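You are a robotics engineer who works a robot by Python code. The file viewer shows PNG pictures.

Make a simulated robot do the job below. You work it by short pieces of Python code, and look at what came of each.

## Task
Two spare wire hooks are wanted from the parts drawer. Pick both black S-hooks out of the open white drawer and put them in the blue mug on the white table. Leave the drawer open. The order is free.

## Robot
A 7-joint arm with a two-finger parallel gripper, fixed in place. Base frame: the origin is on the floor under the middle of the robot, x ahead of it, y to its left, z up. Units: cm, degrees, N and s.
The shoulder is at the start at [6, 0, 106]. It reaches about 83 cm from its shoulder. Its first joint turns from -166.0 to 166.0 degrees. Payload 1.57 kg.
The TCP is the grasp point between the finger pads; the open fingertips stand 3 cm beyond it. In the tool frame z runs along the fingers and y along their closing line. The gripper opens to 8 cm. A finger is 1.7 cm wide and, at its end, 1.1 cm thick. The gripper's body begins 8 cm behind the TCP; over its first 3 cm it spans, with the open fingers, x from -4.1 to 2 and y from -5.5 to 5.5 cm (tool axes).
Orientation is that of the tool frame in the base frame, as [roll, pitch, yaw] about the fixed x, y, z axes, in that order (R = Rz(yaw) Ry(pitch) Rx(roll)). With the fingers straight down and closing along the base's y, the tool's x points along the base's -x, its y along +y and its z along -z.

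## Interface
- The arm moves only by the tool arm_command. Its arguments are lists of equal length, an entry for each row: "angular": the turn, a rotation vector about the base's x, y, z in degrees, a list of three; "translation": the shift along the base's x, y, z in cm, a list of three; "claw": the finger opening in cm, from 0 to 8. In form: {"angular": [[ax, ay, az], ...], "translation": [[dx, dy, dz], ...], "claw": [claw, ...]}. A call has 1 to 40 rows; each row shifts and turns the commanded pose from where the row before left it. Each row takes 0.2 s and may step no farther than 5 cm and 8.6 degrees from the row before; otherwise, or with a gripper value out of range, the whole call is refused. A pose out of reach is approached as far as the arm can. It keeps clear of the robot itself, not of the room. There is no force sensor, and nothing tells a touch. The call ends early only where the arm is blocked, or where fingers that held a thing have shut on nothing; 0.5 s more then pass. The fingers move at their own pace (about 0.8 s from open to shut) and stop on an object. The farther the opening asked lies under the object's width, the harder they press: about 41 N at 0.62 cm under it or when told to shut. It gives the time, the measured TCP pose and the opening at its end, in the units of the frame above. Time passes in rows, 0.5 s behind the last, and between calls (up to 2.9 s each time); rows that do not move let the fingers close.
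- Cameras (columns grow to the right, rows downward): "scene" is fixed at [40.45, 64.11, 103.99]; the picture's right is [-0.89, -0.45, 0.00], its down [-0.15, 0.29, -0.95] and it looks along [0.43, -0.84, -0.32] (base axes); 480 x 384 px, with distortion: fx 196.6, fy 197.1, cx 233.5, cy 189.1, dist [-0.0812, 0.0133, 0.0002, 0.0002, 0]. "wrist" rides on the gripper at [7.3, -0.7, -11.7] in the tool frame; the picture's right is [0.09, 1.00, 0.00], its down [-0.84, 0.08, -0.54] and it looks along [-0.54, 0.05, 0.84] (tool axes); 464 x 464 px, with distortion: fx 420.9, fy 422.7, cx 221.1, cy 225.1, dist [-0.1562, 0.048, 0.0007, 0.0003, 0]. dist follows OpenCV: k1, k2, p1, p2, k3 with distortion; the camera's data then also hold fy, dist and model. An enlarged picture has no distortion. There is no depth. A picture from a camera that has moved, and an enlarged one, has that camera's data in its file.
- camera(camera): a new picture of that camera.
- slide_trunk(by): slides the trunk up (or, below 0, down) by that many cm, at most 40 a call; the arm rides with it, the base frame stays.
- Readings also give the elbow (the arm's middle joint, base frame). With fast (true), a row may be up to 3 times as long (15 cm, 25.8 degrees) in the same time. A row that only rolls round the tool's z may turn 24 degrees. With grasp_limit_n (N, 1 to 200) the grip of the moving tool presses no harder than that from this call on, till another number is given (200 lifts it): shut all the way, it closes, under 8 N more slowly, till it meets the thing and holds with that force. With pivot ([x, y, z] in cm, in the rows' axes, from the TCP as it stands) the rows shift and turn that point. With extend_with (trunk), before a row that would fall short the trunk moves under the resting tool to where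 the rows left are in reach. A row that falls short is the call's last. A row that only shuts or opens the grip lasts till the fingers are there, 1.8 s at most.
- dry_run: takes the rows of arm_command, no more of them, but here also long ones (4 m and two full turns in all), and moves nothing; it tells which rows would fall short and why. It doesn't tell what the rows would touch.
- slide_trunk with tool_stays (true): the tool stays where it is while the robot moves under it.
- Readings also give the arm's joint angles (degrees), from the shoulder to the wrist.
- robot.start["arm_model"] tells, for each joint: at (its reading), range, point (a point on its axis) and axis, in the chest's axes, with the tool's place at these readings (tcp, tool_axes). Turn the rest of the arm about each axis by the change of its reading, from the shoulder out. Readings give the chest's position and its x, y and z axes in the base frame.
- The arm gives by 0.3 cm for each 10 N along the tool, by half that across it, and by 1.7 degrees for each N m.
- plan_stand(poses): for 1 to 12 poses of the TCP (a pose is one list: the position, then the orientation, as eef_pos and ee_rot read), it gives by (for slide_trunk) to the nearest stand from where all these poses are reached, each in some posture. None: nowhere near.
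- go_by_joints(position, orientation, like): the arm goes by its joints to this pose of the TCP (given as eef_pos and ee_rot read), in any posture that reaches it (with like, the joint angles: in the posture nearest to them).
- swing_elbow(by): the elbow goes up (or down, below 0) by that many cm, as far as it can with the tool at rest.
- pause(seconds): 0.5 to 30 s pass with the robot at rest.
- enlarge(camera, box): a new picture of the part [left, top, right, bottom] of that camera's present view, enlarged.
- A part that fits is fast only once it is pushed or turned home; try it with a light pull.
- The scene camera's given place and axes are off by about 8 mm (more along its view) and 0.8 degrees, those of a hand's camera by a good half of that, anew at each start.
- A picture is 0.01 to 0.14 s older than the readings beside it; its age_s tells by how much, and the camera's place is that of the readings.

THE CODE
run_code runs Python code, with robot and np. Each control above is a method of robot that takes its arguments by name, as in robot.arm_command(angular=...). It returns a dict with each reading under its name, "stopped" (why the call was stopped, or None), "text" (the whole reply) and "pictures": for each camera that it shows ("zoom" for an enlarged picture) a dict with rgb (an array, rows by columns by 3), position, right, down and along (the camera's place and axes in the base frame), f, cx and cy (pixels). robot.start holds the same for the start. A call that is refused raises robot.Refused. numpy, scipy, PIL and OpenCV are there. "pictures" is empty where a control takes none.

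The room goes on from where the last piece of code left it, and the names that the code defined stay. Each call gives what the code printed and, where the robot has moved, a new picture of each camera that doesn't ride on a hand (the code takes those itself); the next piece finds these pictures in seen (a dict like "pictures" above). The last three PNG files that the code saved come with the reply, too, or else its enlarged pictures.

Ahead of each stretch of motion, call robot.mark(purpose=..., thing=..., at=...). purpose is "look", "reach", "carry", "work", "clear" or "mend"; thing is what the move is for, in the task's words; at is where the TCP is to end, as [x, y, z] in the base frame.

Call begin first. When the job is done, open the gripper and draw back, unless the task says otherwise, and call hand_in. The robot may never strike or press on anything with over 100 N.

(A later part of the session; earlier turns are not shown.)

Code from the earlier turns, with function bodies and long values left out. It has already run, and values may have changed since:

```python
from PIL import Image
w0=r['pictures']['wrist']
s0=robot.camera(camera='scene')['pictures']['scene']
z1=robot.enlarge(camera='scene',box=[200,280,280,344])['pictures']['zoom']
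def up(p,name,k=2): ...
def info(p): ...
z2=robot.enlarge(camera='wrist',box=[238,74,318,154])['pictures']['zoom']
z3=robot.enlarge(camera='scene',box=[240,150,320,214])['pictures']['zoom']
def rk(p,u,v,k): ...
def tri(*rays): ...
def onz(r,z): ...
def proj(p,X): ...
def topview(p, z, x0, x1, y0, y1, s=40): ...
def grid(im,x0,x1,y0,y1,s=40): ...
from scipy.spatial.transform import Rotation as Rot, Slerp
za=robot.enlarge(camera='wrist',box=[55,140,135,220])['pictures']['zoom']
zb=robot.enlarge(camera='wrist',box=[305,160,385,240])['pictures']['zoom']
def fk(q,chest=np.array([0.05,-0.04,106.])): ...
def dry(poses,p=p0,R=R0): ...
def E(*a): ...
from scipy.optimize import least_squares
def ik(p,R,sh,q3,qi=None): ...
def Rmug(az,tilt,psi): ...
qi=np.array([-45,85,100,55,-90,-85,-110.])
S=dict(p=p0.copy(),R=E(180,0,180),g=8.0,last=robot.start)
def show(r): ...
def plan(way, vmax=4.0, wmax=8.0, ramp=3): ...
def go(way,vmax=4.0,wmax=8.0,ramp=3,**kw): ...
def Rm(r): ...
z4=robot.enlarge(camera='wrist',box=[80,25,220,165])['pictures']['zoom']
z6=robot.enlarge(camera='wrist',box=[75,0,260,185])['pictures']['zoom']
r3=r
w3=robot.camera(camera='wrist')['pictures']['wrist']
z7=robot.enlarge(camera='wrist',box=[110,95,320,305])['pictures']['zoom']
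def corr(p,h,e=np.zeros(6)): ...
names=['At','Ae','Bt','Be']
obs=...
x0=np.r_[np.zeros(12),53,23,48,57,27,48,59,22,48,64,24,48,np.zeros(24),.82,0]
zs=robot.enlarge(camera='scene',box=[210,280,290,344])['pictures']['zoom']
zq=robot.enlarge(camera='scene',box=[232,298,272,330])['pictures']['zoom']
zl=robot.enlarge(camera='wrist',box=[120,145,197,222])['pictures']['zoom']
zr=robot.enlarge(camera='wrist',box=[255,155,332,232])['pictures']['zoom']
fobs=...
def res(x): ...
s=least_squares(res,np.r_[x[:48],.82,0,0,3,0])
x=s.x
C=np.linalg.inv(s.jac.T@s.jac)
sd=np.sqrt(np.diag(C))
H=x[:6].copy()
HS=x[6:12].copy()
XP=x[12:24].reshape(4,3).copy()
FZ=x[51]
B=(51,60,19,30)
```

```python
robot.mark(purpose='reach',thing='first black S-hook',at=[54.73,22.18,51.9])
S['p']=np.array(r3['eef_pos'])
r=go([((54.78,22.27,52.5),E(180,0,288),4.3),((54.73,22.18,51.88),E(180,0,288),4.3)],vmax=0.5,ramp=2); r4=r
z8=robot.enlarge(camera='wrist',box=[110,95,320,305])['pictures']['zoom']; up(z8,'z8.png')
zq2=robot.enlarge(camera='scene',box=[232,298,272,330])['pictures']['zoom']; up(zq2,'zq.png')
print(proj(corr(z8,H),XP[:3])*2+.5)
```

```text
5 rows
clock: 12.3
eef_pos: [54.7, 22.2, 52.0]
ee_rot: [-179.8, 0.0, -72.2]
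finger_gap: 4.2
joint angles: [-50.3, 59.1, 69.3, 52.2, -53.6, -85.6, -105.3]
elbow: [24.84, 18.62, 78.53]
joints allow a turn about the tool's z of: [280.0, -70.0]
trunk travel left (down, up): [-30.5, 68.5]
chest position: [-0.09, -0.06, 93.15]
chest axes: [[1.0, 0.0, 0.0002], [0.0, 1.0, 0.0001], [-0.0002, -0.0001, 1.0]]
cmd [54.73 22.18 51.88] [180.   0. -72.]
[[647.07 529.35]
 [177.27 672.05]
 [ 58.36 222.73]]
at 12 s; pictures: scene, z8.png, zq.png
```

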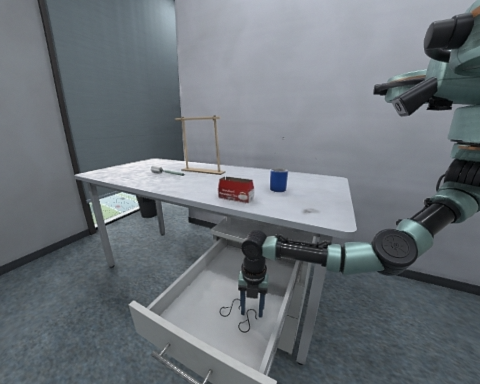

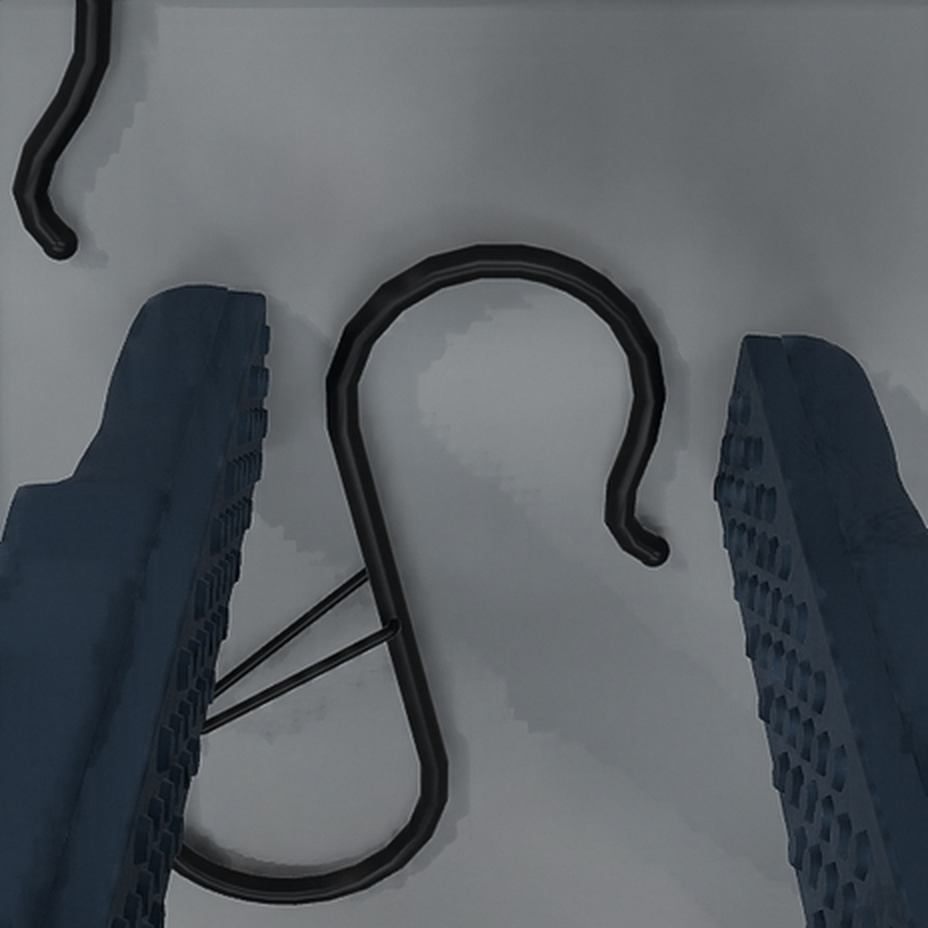

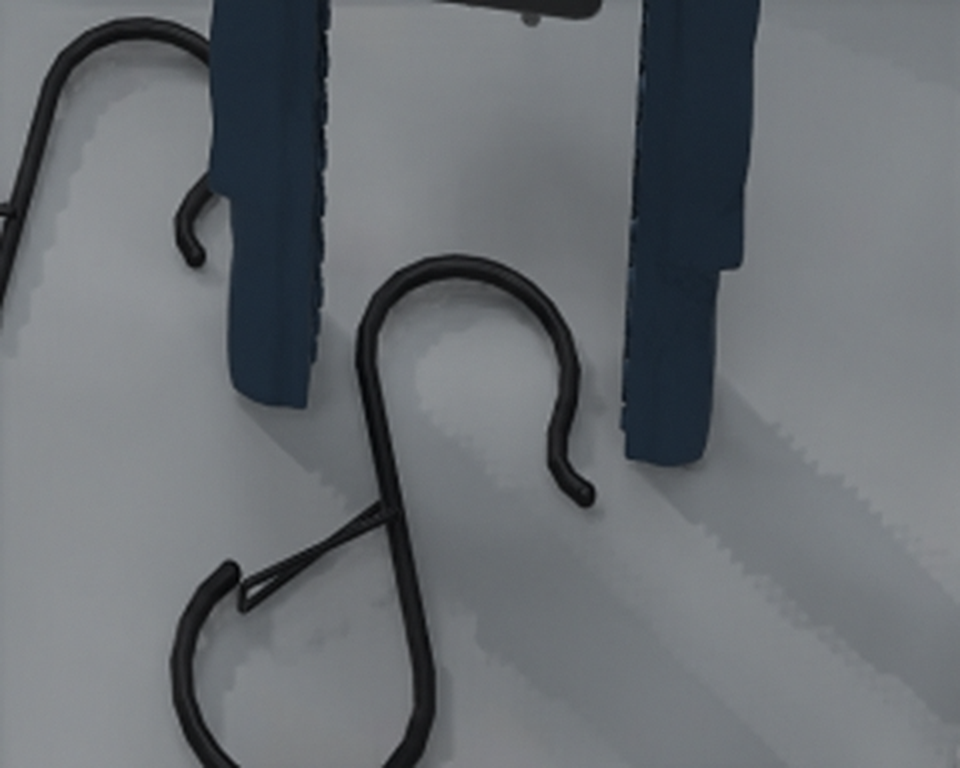

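```python
def f(e):
    e6=np.r_[e,0,0,0]
    a=(proj(corr(z8,H,e6),XP[[0,2]])*2+.5-np.array([(652,549),(59,242)])).ravel()
    b=(proj(corr(zq2,HS),np.array(r4['eef_pos'])+e+Rm(r4).apply([(-.84,-2.16,FZ),(-.84,2.16,FZ)]))*2+.5-np.array([(305,409),(625,458)])).ravel()
    return np.r_[a,b]
s2=least_squares(f,np.zeros(3)); print(s2.x,s2.fun)
```

```text
[ 0.08 -0.11 -0.13] [-1.68 -0.83  1.61  0.86  2.92  0.42 -2.8   0.54]
at 12 s; pictures: none, as the robot has not moved
```

```python
def grip(g,**kw):
    r=robot.arm_command(angular=[[0,0,0]],translation=[[0,0,0]],claw=[g],**kw); S['g']=g; show(r); return r
r=grip(0,grasp_limit_n=18)
z9=robot.enlarge(camera='wrist',box=[110,95,320,305])['pictures']['zoom']; up(z9,'z8.png')
zq3=robot.enlarge(camera='scene',box=[232,298,272,330])['pictures']['zoom']; up(zq3,'zq.png')
# mug with corrected scene camera
print('stain',tri(rk(corr(w0,H),140,95,2),rk(corr(z3,HS),790,738,2)))
print('box',tri(rk(corr(w0,H),176,664,2),rk(corr(s0,HS),659,538,3)))
for zt in (73.5,74,74.5,75,75.5):
    q=corr(z3,HS)
    l=onz(rk(q,353,470,2),zt+.3); r_=onz(rk(q,547,478,2),zt+.3); c=(l+r_)/2
    o,d=rk(q,465,245,2); t=np.linalg.norm(c[:2]-o[:2])/np.linalg.norm(d[:2])
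    print(zt,c.round(2),np.linalg.norm(l-r_).round(2),'top',(o+t*d).round(2),'edge',onz(rk(corr(w0,H),318,200,2),zt),onz(rk(q,0,724,2),zt))
```

```text
clock: 13.4
eef_pos: [54.68, 22.19, 51.99]
ee_rot: [-179.8, 0.1, -72.0]
finger_gap: 3.04
joint angles: [-50.2, 59.1, 69.2, 52.1, -53.5, -85.7, -105.5]
elbow: [24.84, 18.62, 78.53]
joints allow a turn about the tool's z of: [280.0, -70.0]
trunk travel left (down, up): [-30.5, 68.5]
chest position: [-0.1, -0.06, 93.14]
chest axes: [[1.0, 0.0, 0.0005], [0.0, 1.0, 0.0002], [-0.0005, -0.0002, 1.0]]
cmd [54.73 22.18 51.88] [180.   0. -72.]
stain (array([45.11, -4.35, 74.63]), [0.41, 0.41])
box (array([80.31, -2.75, 82.58]), [0.15, 0.15])
73.5 [ 61.86 -27.36  73.8 ] 7.93 top [ 61.95 -27.34  83.52] edge [50.28  5.58 73.5 ] [68.11  3.28 73.5 ]
74 [ 61.49 -25.84  74.3 ] 7.8 top [ 61.59 -25.82  83.86] edge [50.13  5.64 74.  ] [67.65  4.28 74.  ]
74.5 [ 61.13 -24.33  74.8 ] 7.67 top [ 61.23 -24.31  84.2 ] edge [49.98  5.7  74.5 ] [67.19  5.28 74.5 ]
75 [ 60.77 -22.81  75.3 ] 7.53 top [ 60.86 -22.79  84.53] edge [49.84  5.76 75.  ] [66.72  6.28 75.  ]
75.5 [ 60.41 -21.3   75.8 ] 7.4 top [ 60.5  -21.27  84.87] edge [49.69  5.82 75.5 ] [66.26  7.28 75.5 ]
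at 13 s; pictures: scene, z8.png, zq.png
```

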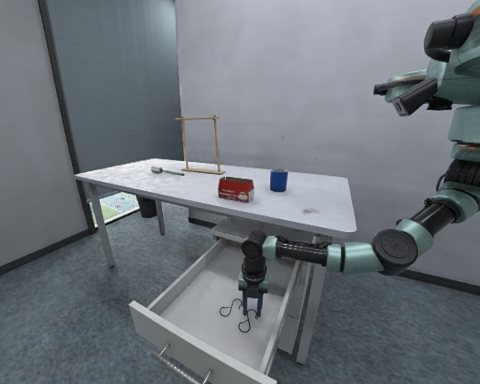

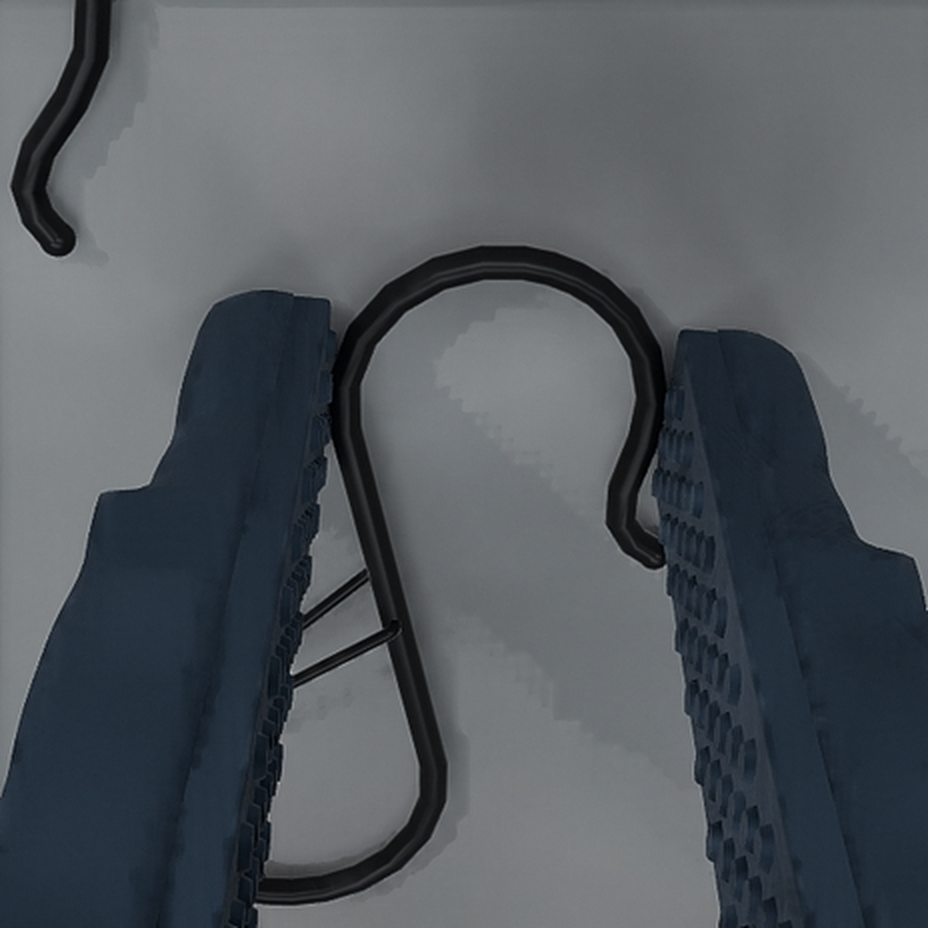

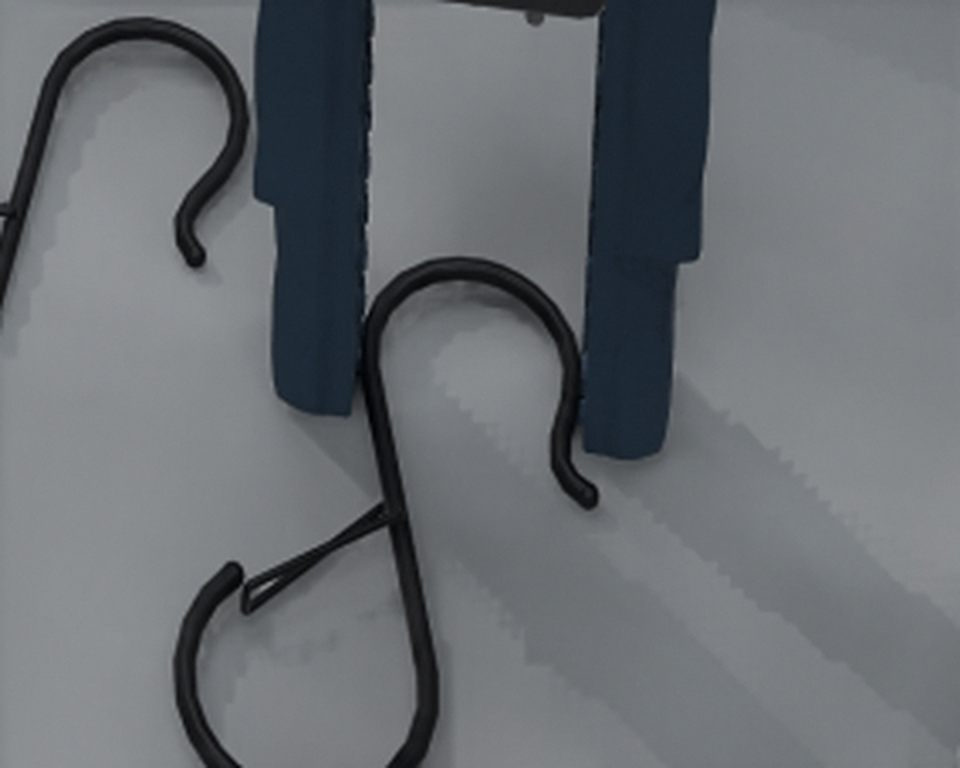

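```python
robot.mark(purpose='carry',thing='first black S-hook to the blue mug',at=[60.2,-21.5,87.5])
r=go([((54.73,22.18,62),E(180,0,288),0)],vmax=2.5,ramp=3); r5=r
z10=robot.enlarge(camera='wrist',box=[110,95,320,305])['pictures']['zoom']; up(z10,'z8.png')
zq4=robot.enlarge(camera='scene',box=[222,270,292,326])['pictures']['zoom']; up(zq4,'zq.png')
wayA=[((55,21,78),Rmug(-73,8,3),0),((56,10,92),Rmug(-74,35,11),0),((58.3,-8,96),Rmug(-75,57,18),0),((60.2,-21.5,95),Rmug(-75,68,21.5),0)]
rows,pp,rr,gg=plan(wayA,4,7)
print(len(pp),robot.dry_run(**rows)['text'])
for w in wayA:
    q,c=ik(np.array(w[0]),w[1],93.1,70,qi); print(q,round(c,3),fk(q,np.array([0,0,93.1]))[2][3])
```

```text
8 rows
clock: 15.4
eef_pos: [54.78, 22.11, 61.92]
ee_rot: [179.9, 0.0, -72.0]
finger_gap: 3.04
joint angles: [-53.6, 65.6, 66.1, 63.4, -57.4, -98.5, -110.2]
elbow: [24.69, 20.65, 81.7]
joints allow a turn about the tool's z of: [280.0, -70.0]
trunk travel left (down, up): [-30.5, 68.5]
chest position: [-0.07, -0.05, 93.16]
chest axes: [[1.0, 0.0, 0.0], [0.0, 1.0, 0.0], [0.0, 0.0, 1.0]]
cmd [54.73 22.18 62.  ] [180.   0. -72.]
21 every row is in reach
[ -56.53   86.78   70.     63.55  -85.47 -103.22 -116.66] 0.0 [24.92 23.47 92.46]
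[ -56.89   99.62   70.     62.76 -121.55  -95.54 -132.4 ] 0.0 [24.44 23.08 99.15]
[ -49.93   96.36   70.     76.8  -132.37  -69.9  -151.65] 0.0 [27.29 20.9  97.47]
[ -36.59   89.02   70.     80.01 -124.45  -52.3  -161.64] 0.0 [31.79 15.61 93.64]
at 15 s; pictures: scene, z8.png, zq.png
```

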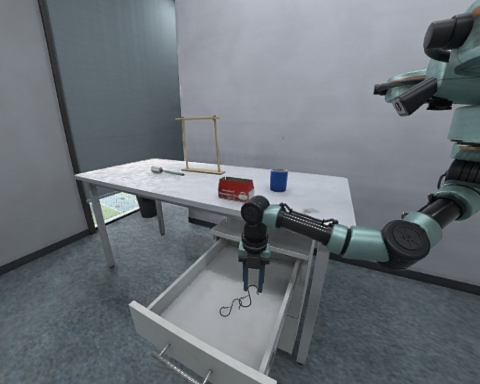

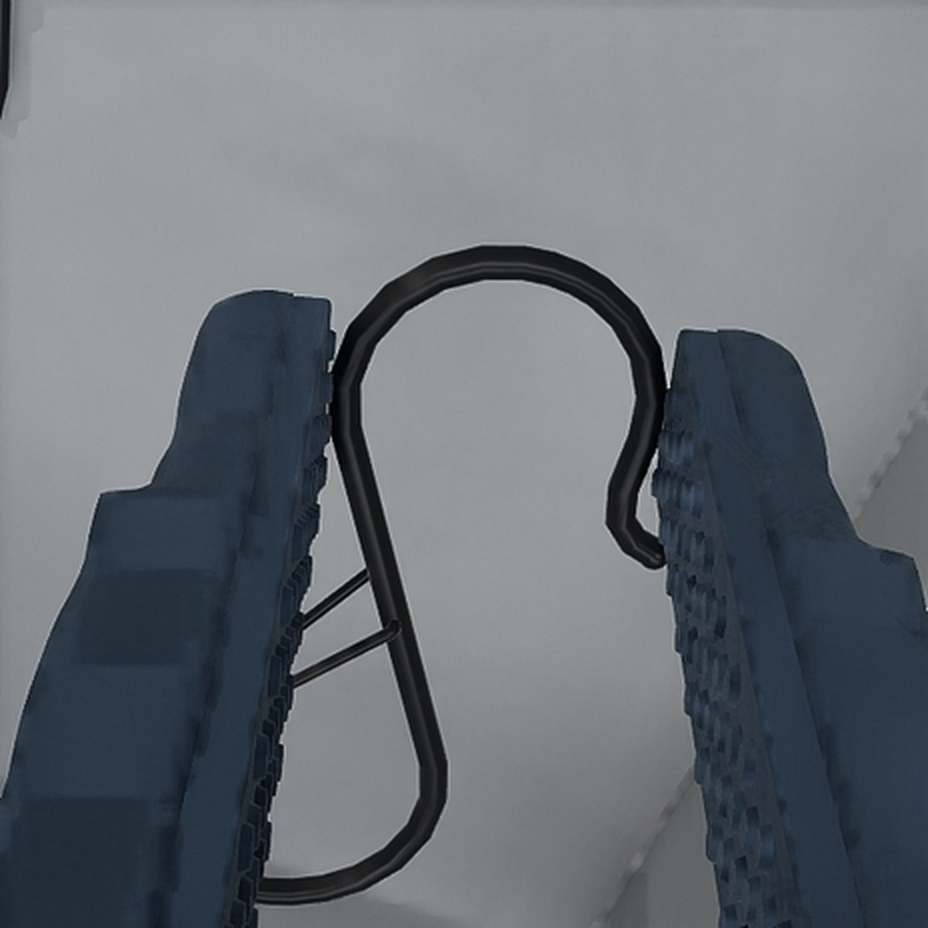

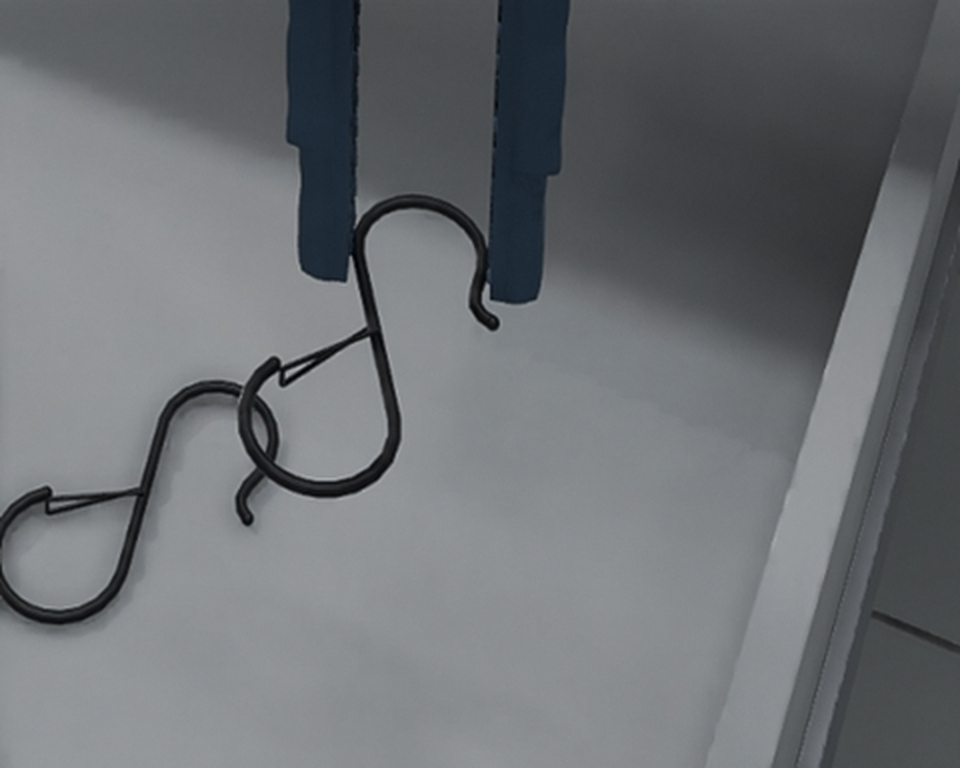

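```python
wayA=[((55,21,78),Rmug(-74,8,3),0),((56,10,91),Rmug(-76,35,11),0),((58.5,-8,95.5),Rmug(-79,57,18),0),((60.5,-21.8,94.5),Rmug(-80,68,21.5),0)]
rows,pp,rr,gg=plan(wayA,4,7)
t=robot.dry_run(**rows)['text']; print(t)
if t.startswith('every'):
    r=go(wayA,4,7); r6=r
    w6=robot.camera(camera='wrist')['pictures']['wrist']; up(w6,'w.png')
    zm=robot.enlarge(camera='scene',box=[235,125,325,197])['pictures']['zoom']; up(zm,'zq.png')
```

```text
every row is in reach
20 rows
clock: 19.7
eef_pos: [60.47, -21.96, 94.39]
ee_rot: [137.5, -59.8, -32.9]
finger_gap: 3.04
joint angles: [-28.7, 79.7, 55.7, 73.6, -112.7, -65.9, -160.0]
elbow: [33.42, 12.45, 89.44]
joints allow a turn about the tool's z of: [330.0, -30.0]
trunk travel left (down, up): [-30.5, 68.5]
chest position: [-0.07, -0.05, 93.14]
chest axes: [[1.0, 0.0, 0.0], [0.0, 1.0, 0.0001], [0.0, -0.0001, 1.0]]
cmd [ 60.5 -21.8  94.5] [137.79 -59.62 -33.56]
at 20 s; pictures: scene, w.png, zq.png
```

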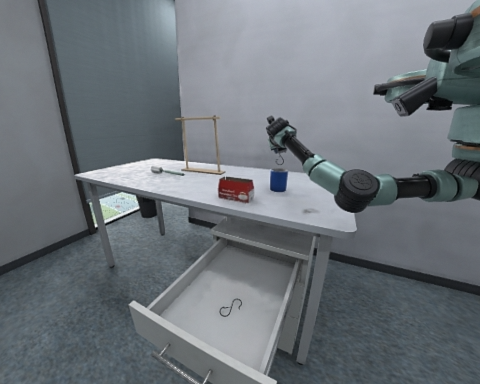

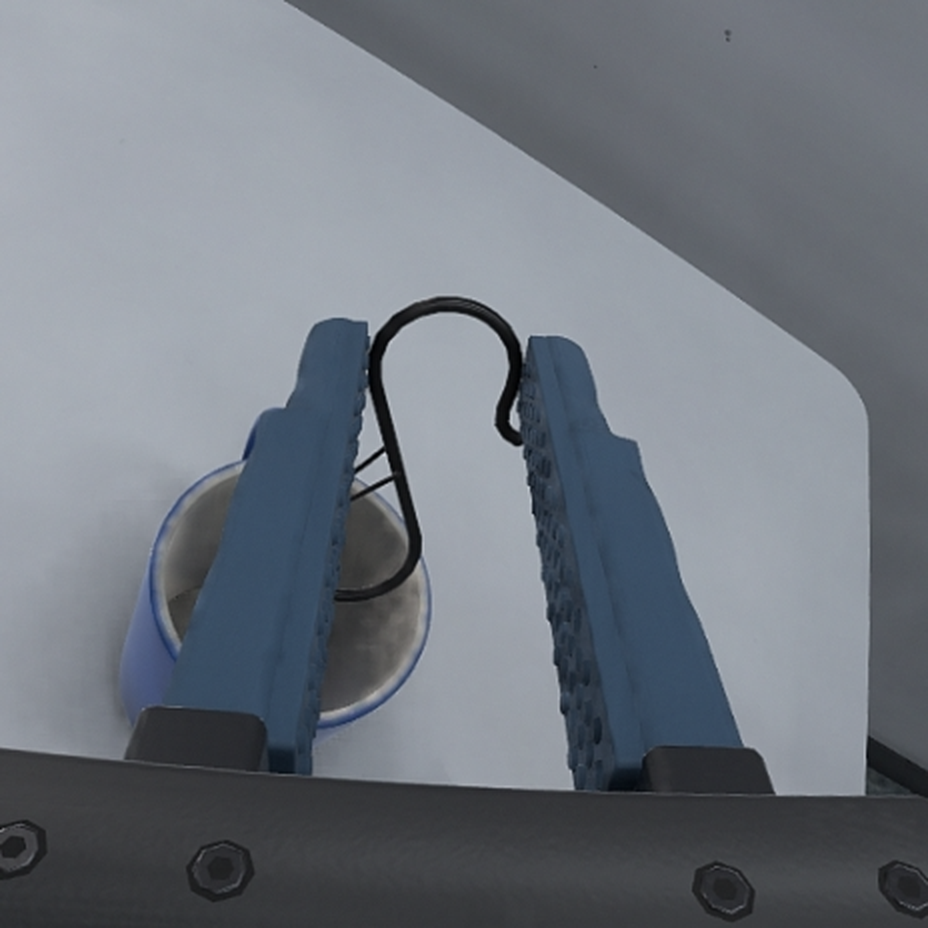

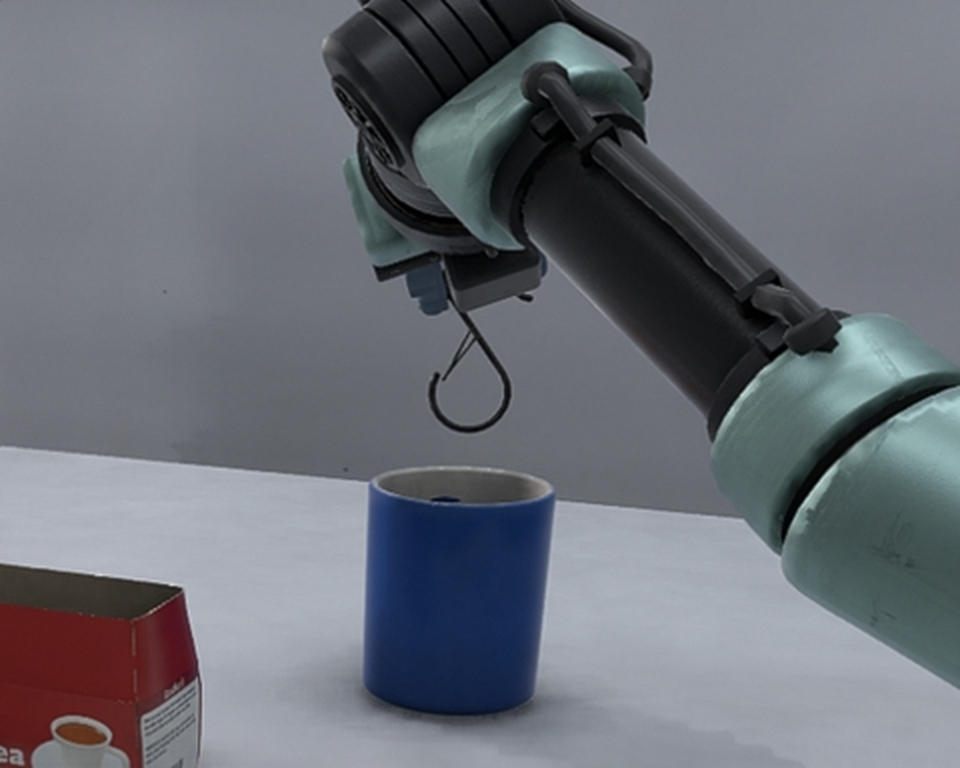

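```python
wp=[(243,460),(200,479),(168,514),(151,560),(150,600),(160,632),(176,660),(320,729),(360,717),(400,688),(424,648),(432,605),(426,568)]
sp=[(359,244),(571,254),(465,222),(465,268)]
th=np.linspace(0,2*np.pi,720)
def circ(c): return np.stack([c[0]+c[3]*np.cos(th),c[1]+c[3]*np.sin(th),np.full_like(th,c[2])],1)
def f(c):
    o=[np.linalg.norm(onz(rk(corr(w6,H),*a,2),c[2])[:2]-c[:2])-c[3] for a in wp]
    oo,d=rk(corr(z3,HS),465,247,2)
    return np.r_[o,np.cross(c[:3]-oo,d)*.5]
s3=least_squares(f,[61,-23,84.4,3.8]); MUG=s3.x; print(MUG,s3.fun)
# hook outline in tool frame
pg=np.array(r4['eef_pos'])+s2.x; Rg=Rm(r4)
tt=np.linspace(0,2*np.pi,24)
hk=np.r_[np.stack([54.73+1.57*np.cos(tt),22.17+1.57*np.sin(tt),0*tt+48.92],1),np.stack([55.04+1.72*np.cos(tt),27.2+1.72*np.sin(tt),0*tt+49],1),[[52.55,23.1,48.87]]]
HK=Rg.inv().apply(hk-pg)
FG=np.array([(sx*.85,sy*y,z) for sx in(-1,1) for sy in(-1,1) for y in (1.5,2.1,2.7,3.2) for z in np.linspace(-3,3.2,32)])
def check(p,R):
    h=np.array(p)+R.apply(HK); rad=np.linalg.norm(h[:,:2]-MUG[:2],axis=1)
    g=np.array(p)+R.apply(FG); rg=np.linalg.norm(g[:,:2]-MUG[:2],axis=1)
    dd=np.hypot(rg-(MUG[3]-.2),np.maximum(g[:,2]-(MUG[2]-.1),0))-.2
    print('hook low',h[h[:,2].argmin()],'top',h[h[:,2].argmax()],'tip',h[-1],rad[-1].round(2),'max r',rad.max().round(2),'finger low',g[:,2].min().round(2),'finger-rim',dd.min().round(2))
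for tilt,psi in ((68,21.5),(68,12),(60,15)):
  for z in (88,87.5,87):
    R=Rmug(-80,tilt,psi); c=R.apply(HK[:48].mean(0)); p=np.r_[MUG[:2]-c[:2],z]; print(tilt,psi,p,end=' '); check(p,R)
```

```text
[ 60.89 -23.63  84.31   4.  ] [-0.02 -0.   -0.02 -0.    0.03  0.   -0.02  0.01 -0.02 -0.01 -0.    0.03  0.02  0.02 -0.01  0.08]
68 21.5 [ 60.59 -21.93  88.  ] hook low [ 60.31 -22.1   80.6 ] top [ 61.09 -25.19  88.28] tip [ 58.75 -24.75  86.08] 2.41 max r 2.41 finger low 84.98 finger-rim 1.13
68 21.5 [ 60.59 -21.93  87.5 ] hook low [ 60.31 -22.1   80.1 ] top [ 61.09 -25.19  87.78] tip [ 58.75 -24.75  85.58] 2.41 max r 2.41 finger low 84.48 finger-rim 0.92
68 21.5 [ 60.59 -21.93  87.  ] hook low [ 60.31 -22.1   79.6 ] top [ 61.09 -25.19  87.28] tip [ 58.75 -24.75  85.08] 2.41 max r 2.41 finger low 83.98 finger-rim 0.71
68 12 [ 60.17 -21.99  88.  ] hook low [ 61.   -21.98  80.64] top [ 60.85 -25.21  88.26] tip [ 58.48 -24.64  85.74] 2.62 max r 2.62 finger low 85.41 finger-rim 1.49
68 12 [ 60.17 -21.99  87.5 ] hook low [ 61.   -21.98  80.14] top [ 60.85 -25.21  87.76] tip [ 58.48 -24.64  85.24] 2.62 max r 2.62 finger low 84.91 finger-rim 1.18
68 12 [ 60.17 -21.99  87.  ] hook low [ 61.   -21.98  79.64] top [ 60.85 -25.21  87.26] tip [ 58.48 -24.64  84.74] 2.62 max r 2.62 finger low 84.41 finger-rim 1.01
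60 15 [ 60.39 -22.47  88.  ] hook low [ 60.69 -21.49  80.66] top [ 60.72 -25.75  87.8 ] tip [ 58.59 -24.85  85.53] 2.61 max r 2.61 finger low 84.97 finger-rim 1.16
60 15 [ 60.39 -22.47  87.5 ] hook low [ 60.69 -21.49  80.16] top [ 60.72 -25.75  87.3 ] tip [ 58.59 -24.85  85.03] 2.61 max r 2.61 finger low 84.47 finger-rim 0.95
60 15 [ 60.39 -22.47  87.  ] hook low [ 60.69 -21.49  79.66] top [ 60.72 -25.75  86.8 ] tip [ 58.59 -24.85  84.53] 2.61 max r 2.61 finger low 83.97 finger-rim 0.93
at 20 s; pictures: none, as the robot has not moved
```

```python
pI=np.array([60.3,-22.2,86.8]); RI=Rmug(-80,65,11)
check(pI,RI)
FG0=FG.copy(); FG=FG0+np.sign(FG0[:,1:2])*np.array([0,.6,0]); check(pI,RI); FG=FG0
robot.mark(purpose='carry',thing='first black S-hook into the blue mug',at=pI.tolist())
r=go([(pI,RI,0)],1.5,3,ramp=2); r7=r
w7=robot.camera(camera='wrist')['pictures']['wrist']; up(w7,'w.png')
zm=robot.enlarge(camera='scene',box=[245,145,315,201])['pictures']['zoom']; up(zm,'zq.png')
check(r['eef_pos'],Rm(r))
```

```text
hook low [ 61.18 -21.79  79.45] top [ 60.96 -25.43  86.89] tip [ 58.6  -24.71  84.38] 2.52 max r 2.52 finger low 84.14 finger-rim 0.83
hook low [ 61.18 -21.79  79.45] top [ 60.96 -25.43  86.89] tip [ 58.6  -24.71  84.38] 2.52 max r 2.52 finger low 84.03 finger-rim 0.29
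8 rows
clock: 21.7
eef_pos: [60.25, -22.33, 86.67]
ee_rot: [157.6, -62.9, -54.9]
finger_gap: 3.04
joint angles: [-30.1, 72.4, 59.8, 77.0, -107.7, -64.0, -146.7]
elbow: [32.37, 12.11, 85.88]
joints allow a turn about the tool's z of: [320.0, -30.0]
trunk travel left (down, up): [-30.5, 68.5]
chest position: [-0.03, -0.02, 93.16]
chest axes: [[1.0, 0.0, 0.0], [0.0, 1.0, 0.0], [0.0, 0.0, 1.0]]
cmd [ 60.3 -22.2  86.8] [157.75 -62.83 -55.3 ]
hook low [ 61.13 -21.93  79.32] top [ 60.92 -25.56  86.77] tip [ 58.57 -24.85  84.26] 2.62 max r 2.62 finger low 84.01 finger-rim 0.68
at 22 s; pictures: scene, w.png, zq.png
```

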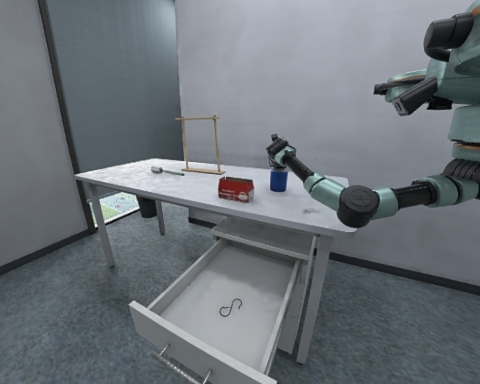

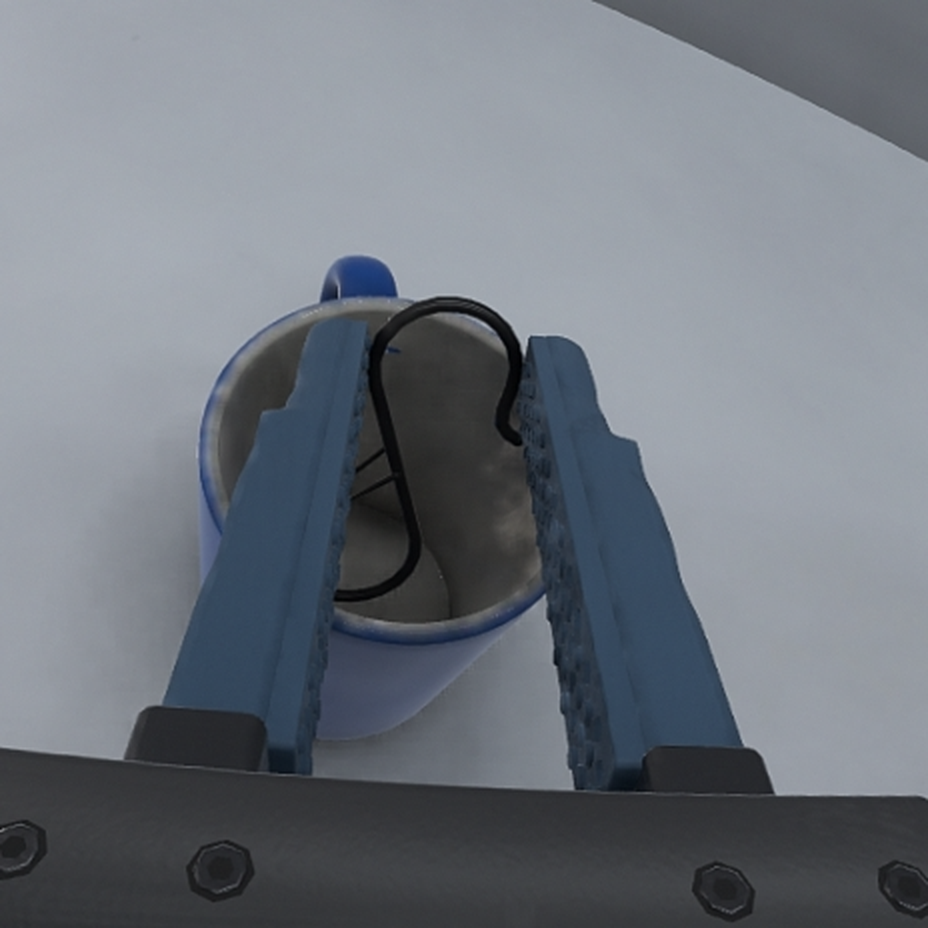

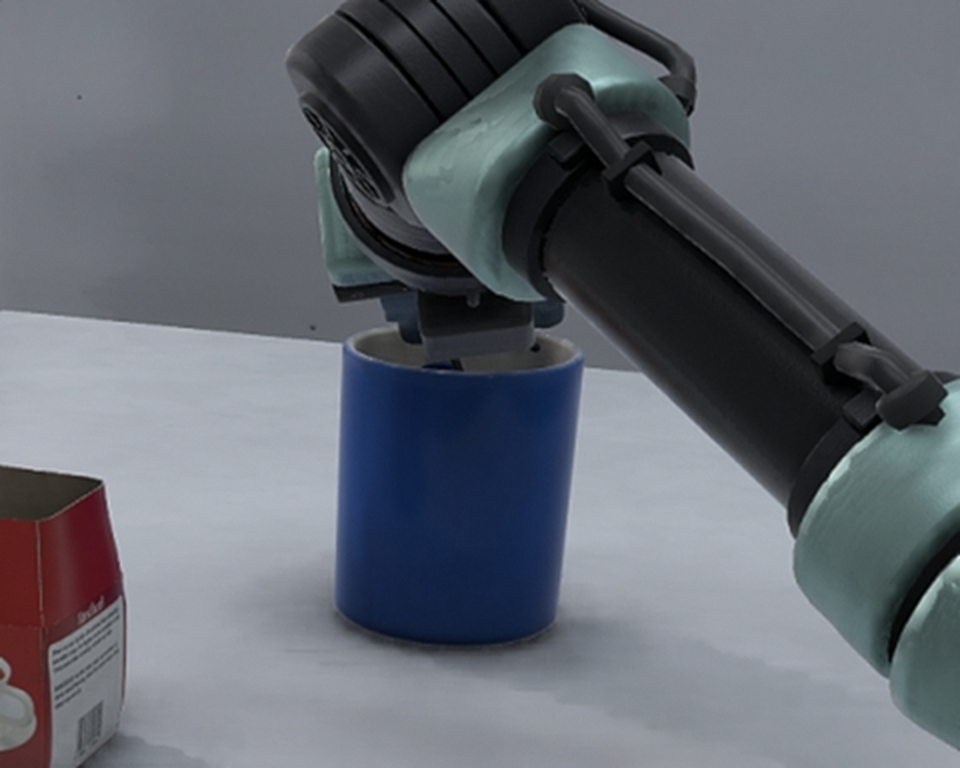

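```python
robot.mark(purpose='clear',thing='first black S-hook in the blue mug',at=pI.tolist())
r=grip(3.9); r8=r
w8=robot.camera(camera='wrist')['pictures']['wrist']
z11=robot.enlarge(camera='wrist',box=[85,115,305,335])['pictures']['zoom']; up(z11,'z8.png')
```

```text
clock: 22.5
eef_pos: [60.25, -22.32, 86.66]
ee_rot: [157.6, -62.9, -54.9]
finger_gap: 4.13
joint angles: [-30.1, 72.4, 59.8, 77.0, -107.7, -64.0, -146.7]
elbow: [32.37, 12.11, 85.88]
joints allow a turn about the tool's z of: [320.0, -30.0]
trunk travel left (down, up): [-30.5, 68.5]
chest position: [-0.03, -0.02, 93.16]
chest axes: [[1.0, 0.0, 0.0], [0.0, 1.0, 0.0], [0.0, 0.0, 1.0]]
cmd [ 60.3 -22.2  86.8] [157.75 -62.83 -55.3 ]
at 23 s; pictures: scene, z8.png
```

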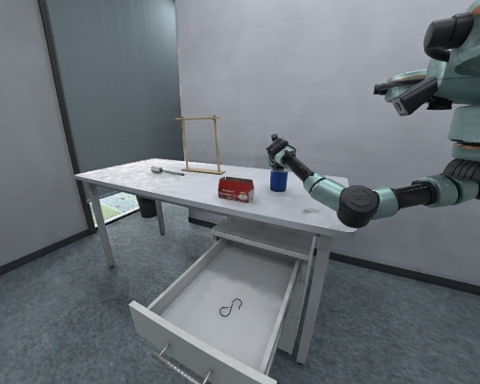

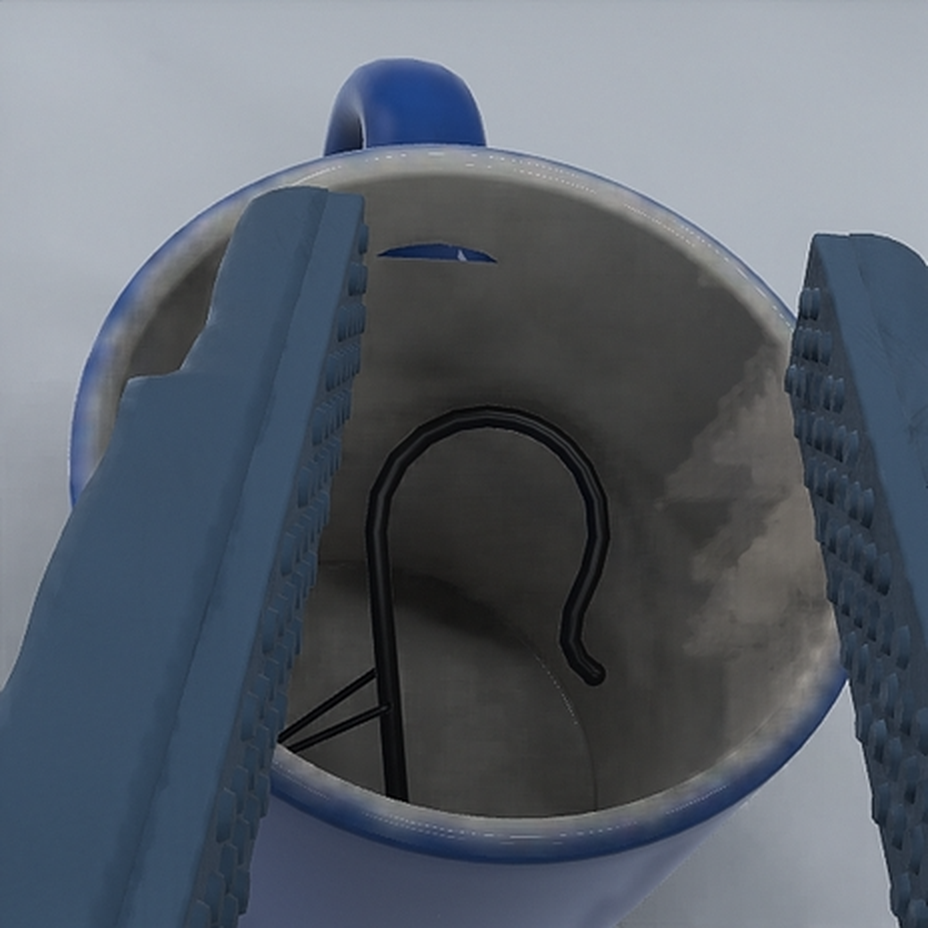

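```python
RB=E(180,0,267.5)
way=[((59.8,-17,92),Rmug(-80,61,10),4.2),((58.5,-4,93),Rmug(-82,48,7),4.2),((57.5,12,87),Rmug(-86,26,3),4.2),((58.8,20.7,76),Rmug(-90,5,0),4.2),((60.5,20.7,64.2),RB,4.2)]
rows,pp,rr,gg=plan(way,4.3,7.5)
t=robot.dry_run(**rows)['text']; print(t)
if t.startswith('every'):
    robot.mark(purpose='reach',thing='second black S-hook',at=[60.5,20.7,51.9])
    r=go(way,4.3,7.5); r9=r
    w9=robot.camera(camera='wrist')['pictures']['wrist']; up(w9,'w.png')
    z12=robot.enlarge(camera='wrist',box=[140,50,300,210])['pictures']['zoom']; up(z12,'z8.png')
    print(proj(corr(z12,H),XP[2:])*2+.5)
    zs=robot.enlarge(camera='scene',box=[190,140,480,372])['pictures']['zoom']; up(zs,'zs.png')
```

```text
every row is in reach
18 rows
clock: 26.6
eef_pos: [60.36, 20.84, 63.99]
ee_rot: [179.7, 0.0, -92.5]
finger_gap: 4.13
joint angles: [-39.8, 80.3, 81.7, 37.9, -77.5, -87.6, -85.2]
elbow: [30.71, 16.92, 88.24]
joints allow a turn about the tool's z of: [250.0, -80.0]
trunk travel left (down, up): [-30.5, 68.5]
chest position: [-0.09, -0.02, 93.16]
chest axes: [[1.0, 0.0, 0.0], [0.0, 1.0, 0.0001], [0.0, -0.0001, 1.0]]
cmd [60.5 20.7 64.2] [180.    0.  -92.5]
[[595.15 426.64]
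 [198.83 558.15]]
at 27 s; pictures: scene, w.png, z8.png, zs.png
```

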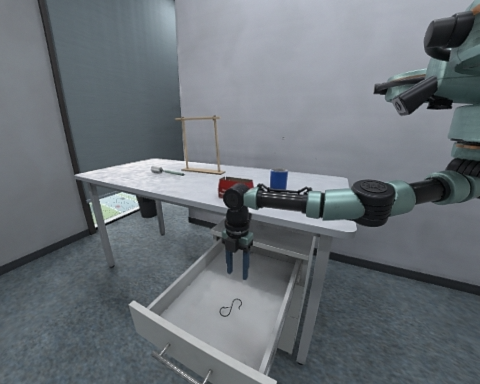

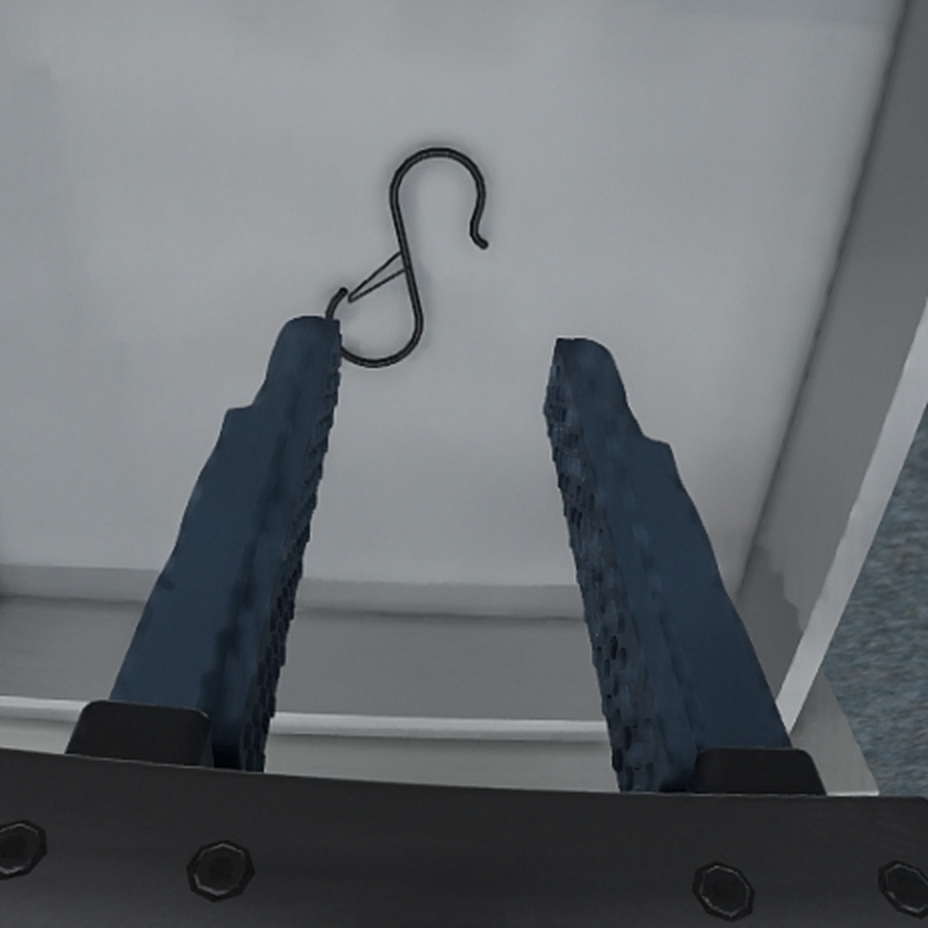

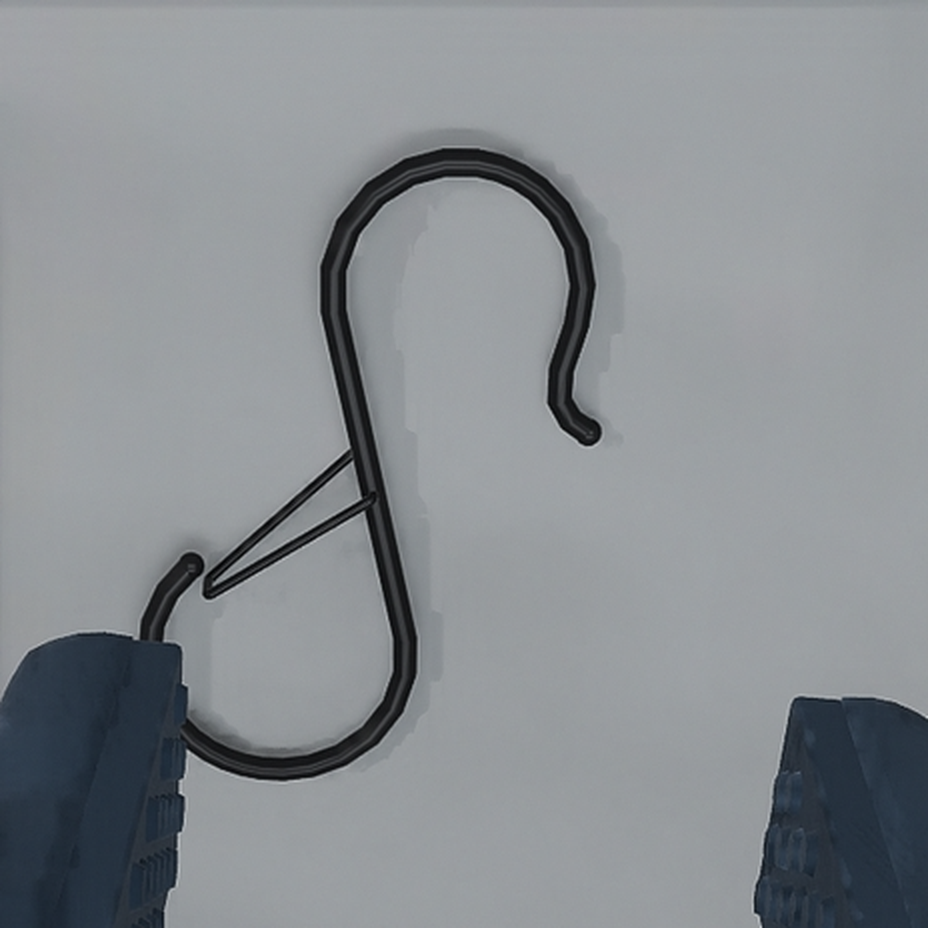

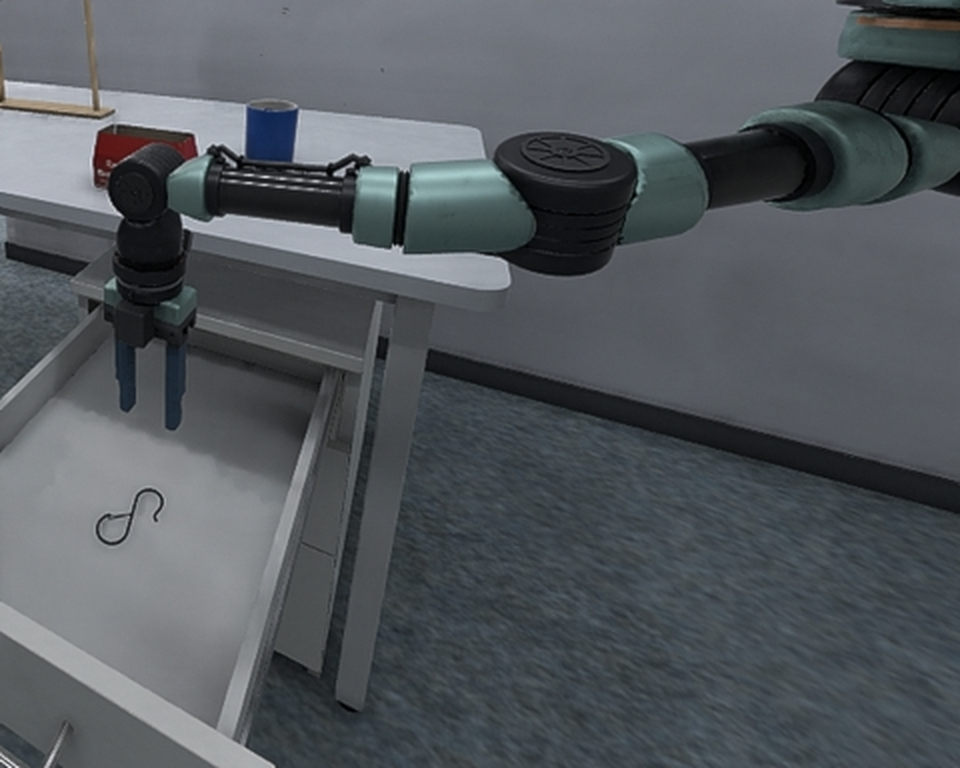

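```python
r=robot.slide_trunk(by=-11); S['p']=np.array(r['eef_pos']); show(r); r10=r
z13=robot.enlarge(camera='wrist',box=[110,95,320,305])['pictures']['zoom']; up(z13,'z8.png')
zq5=robot.enlarge(camera='scene',box=[215,288,255,320])['pictures']['zoom']; up(zq5,'zq.png')
print(proj(corr(z13,H),XP[2:])*2+.5)
print(proj(corr(zq5,HS),np.array(r['eef_pos'])+Rm(r).apply([(-.84,-2.15,FZ),(-.84,2.15,FZ)]))*2+.5,proj(corr(zq5,HS),XP[2:])*2+.5)
```

```text
clock: 28.4
eef_pos: [60.37, 20.85, 53.22]
ee_rot: [179.8, 0.0, -92.6]
finger_gap: 4.13
joint angles: [-40.3, 81.5, 84.5, 38.9, -80.3, -87.0, -85.9]
elbow: [30.51, 16.9, 77.93]
trunk travel left (down, up): [-19.5, 79.5]
chest position: [0.08, 0.01, 81.98]
chest axes: [[1.0, 0.0, -0.0001], [0.0, 1.0, 0.0], [0.0001, 0.0, 1.0]]
cmd [60.37 20.85 53.22] [180.    0.  -92.5]
[[636.13 470.1 ]
 [188.28 606.15]]
[[375.07 292.79]
 [641.29 424.32]] [[580.92 495.36]
 [226.63 449.14]]
at 28 s; pictures: scene, z8.png, zq.png
```

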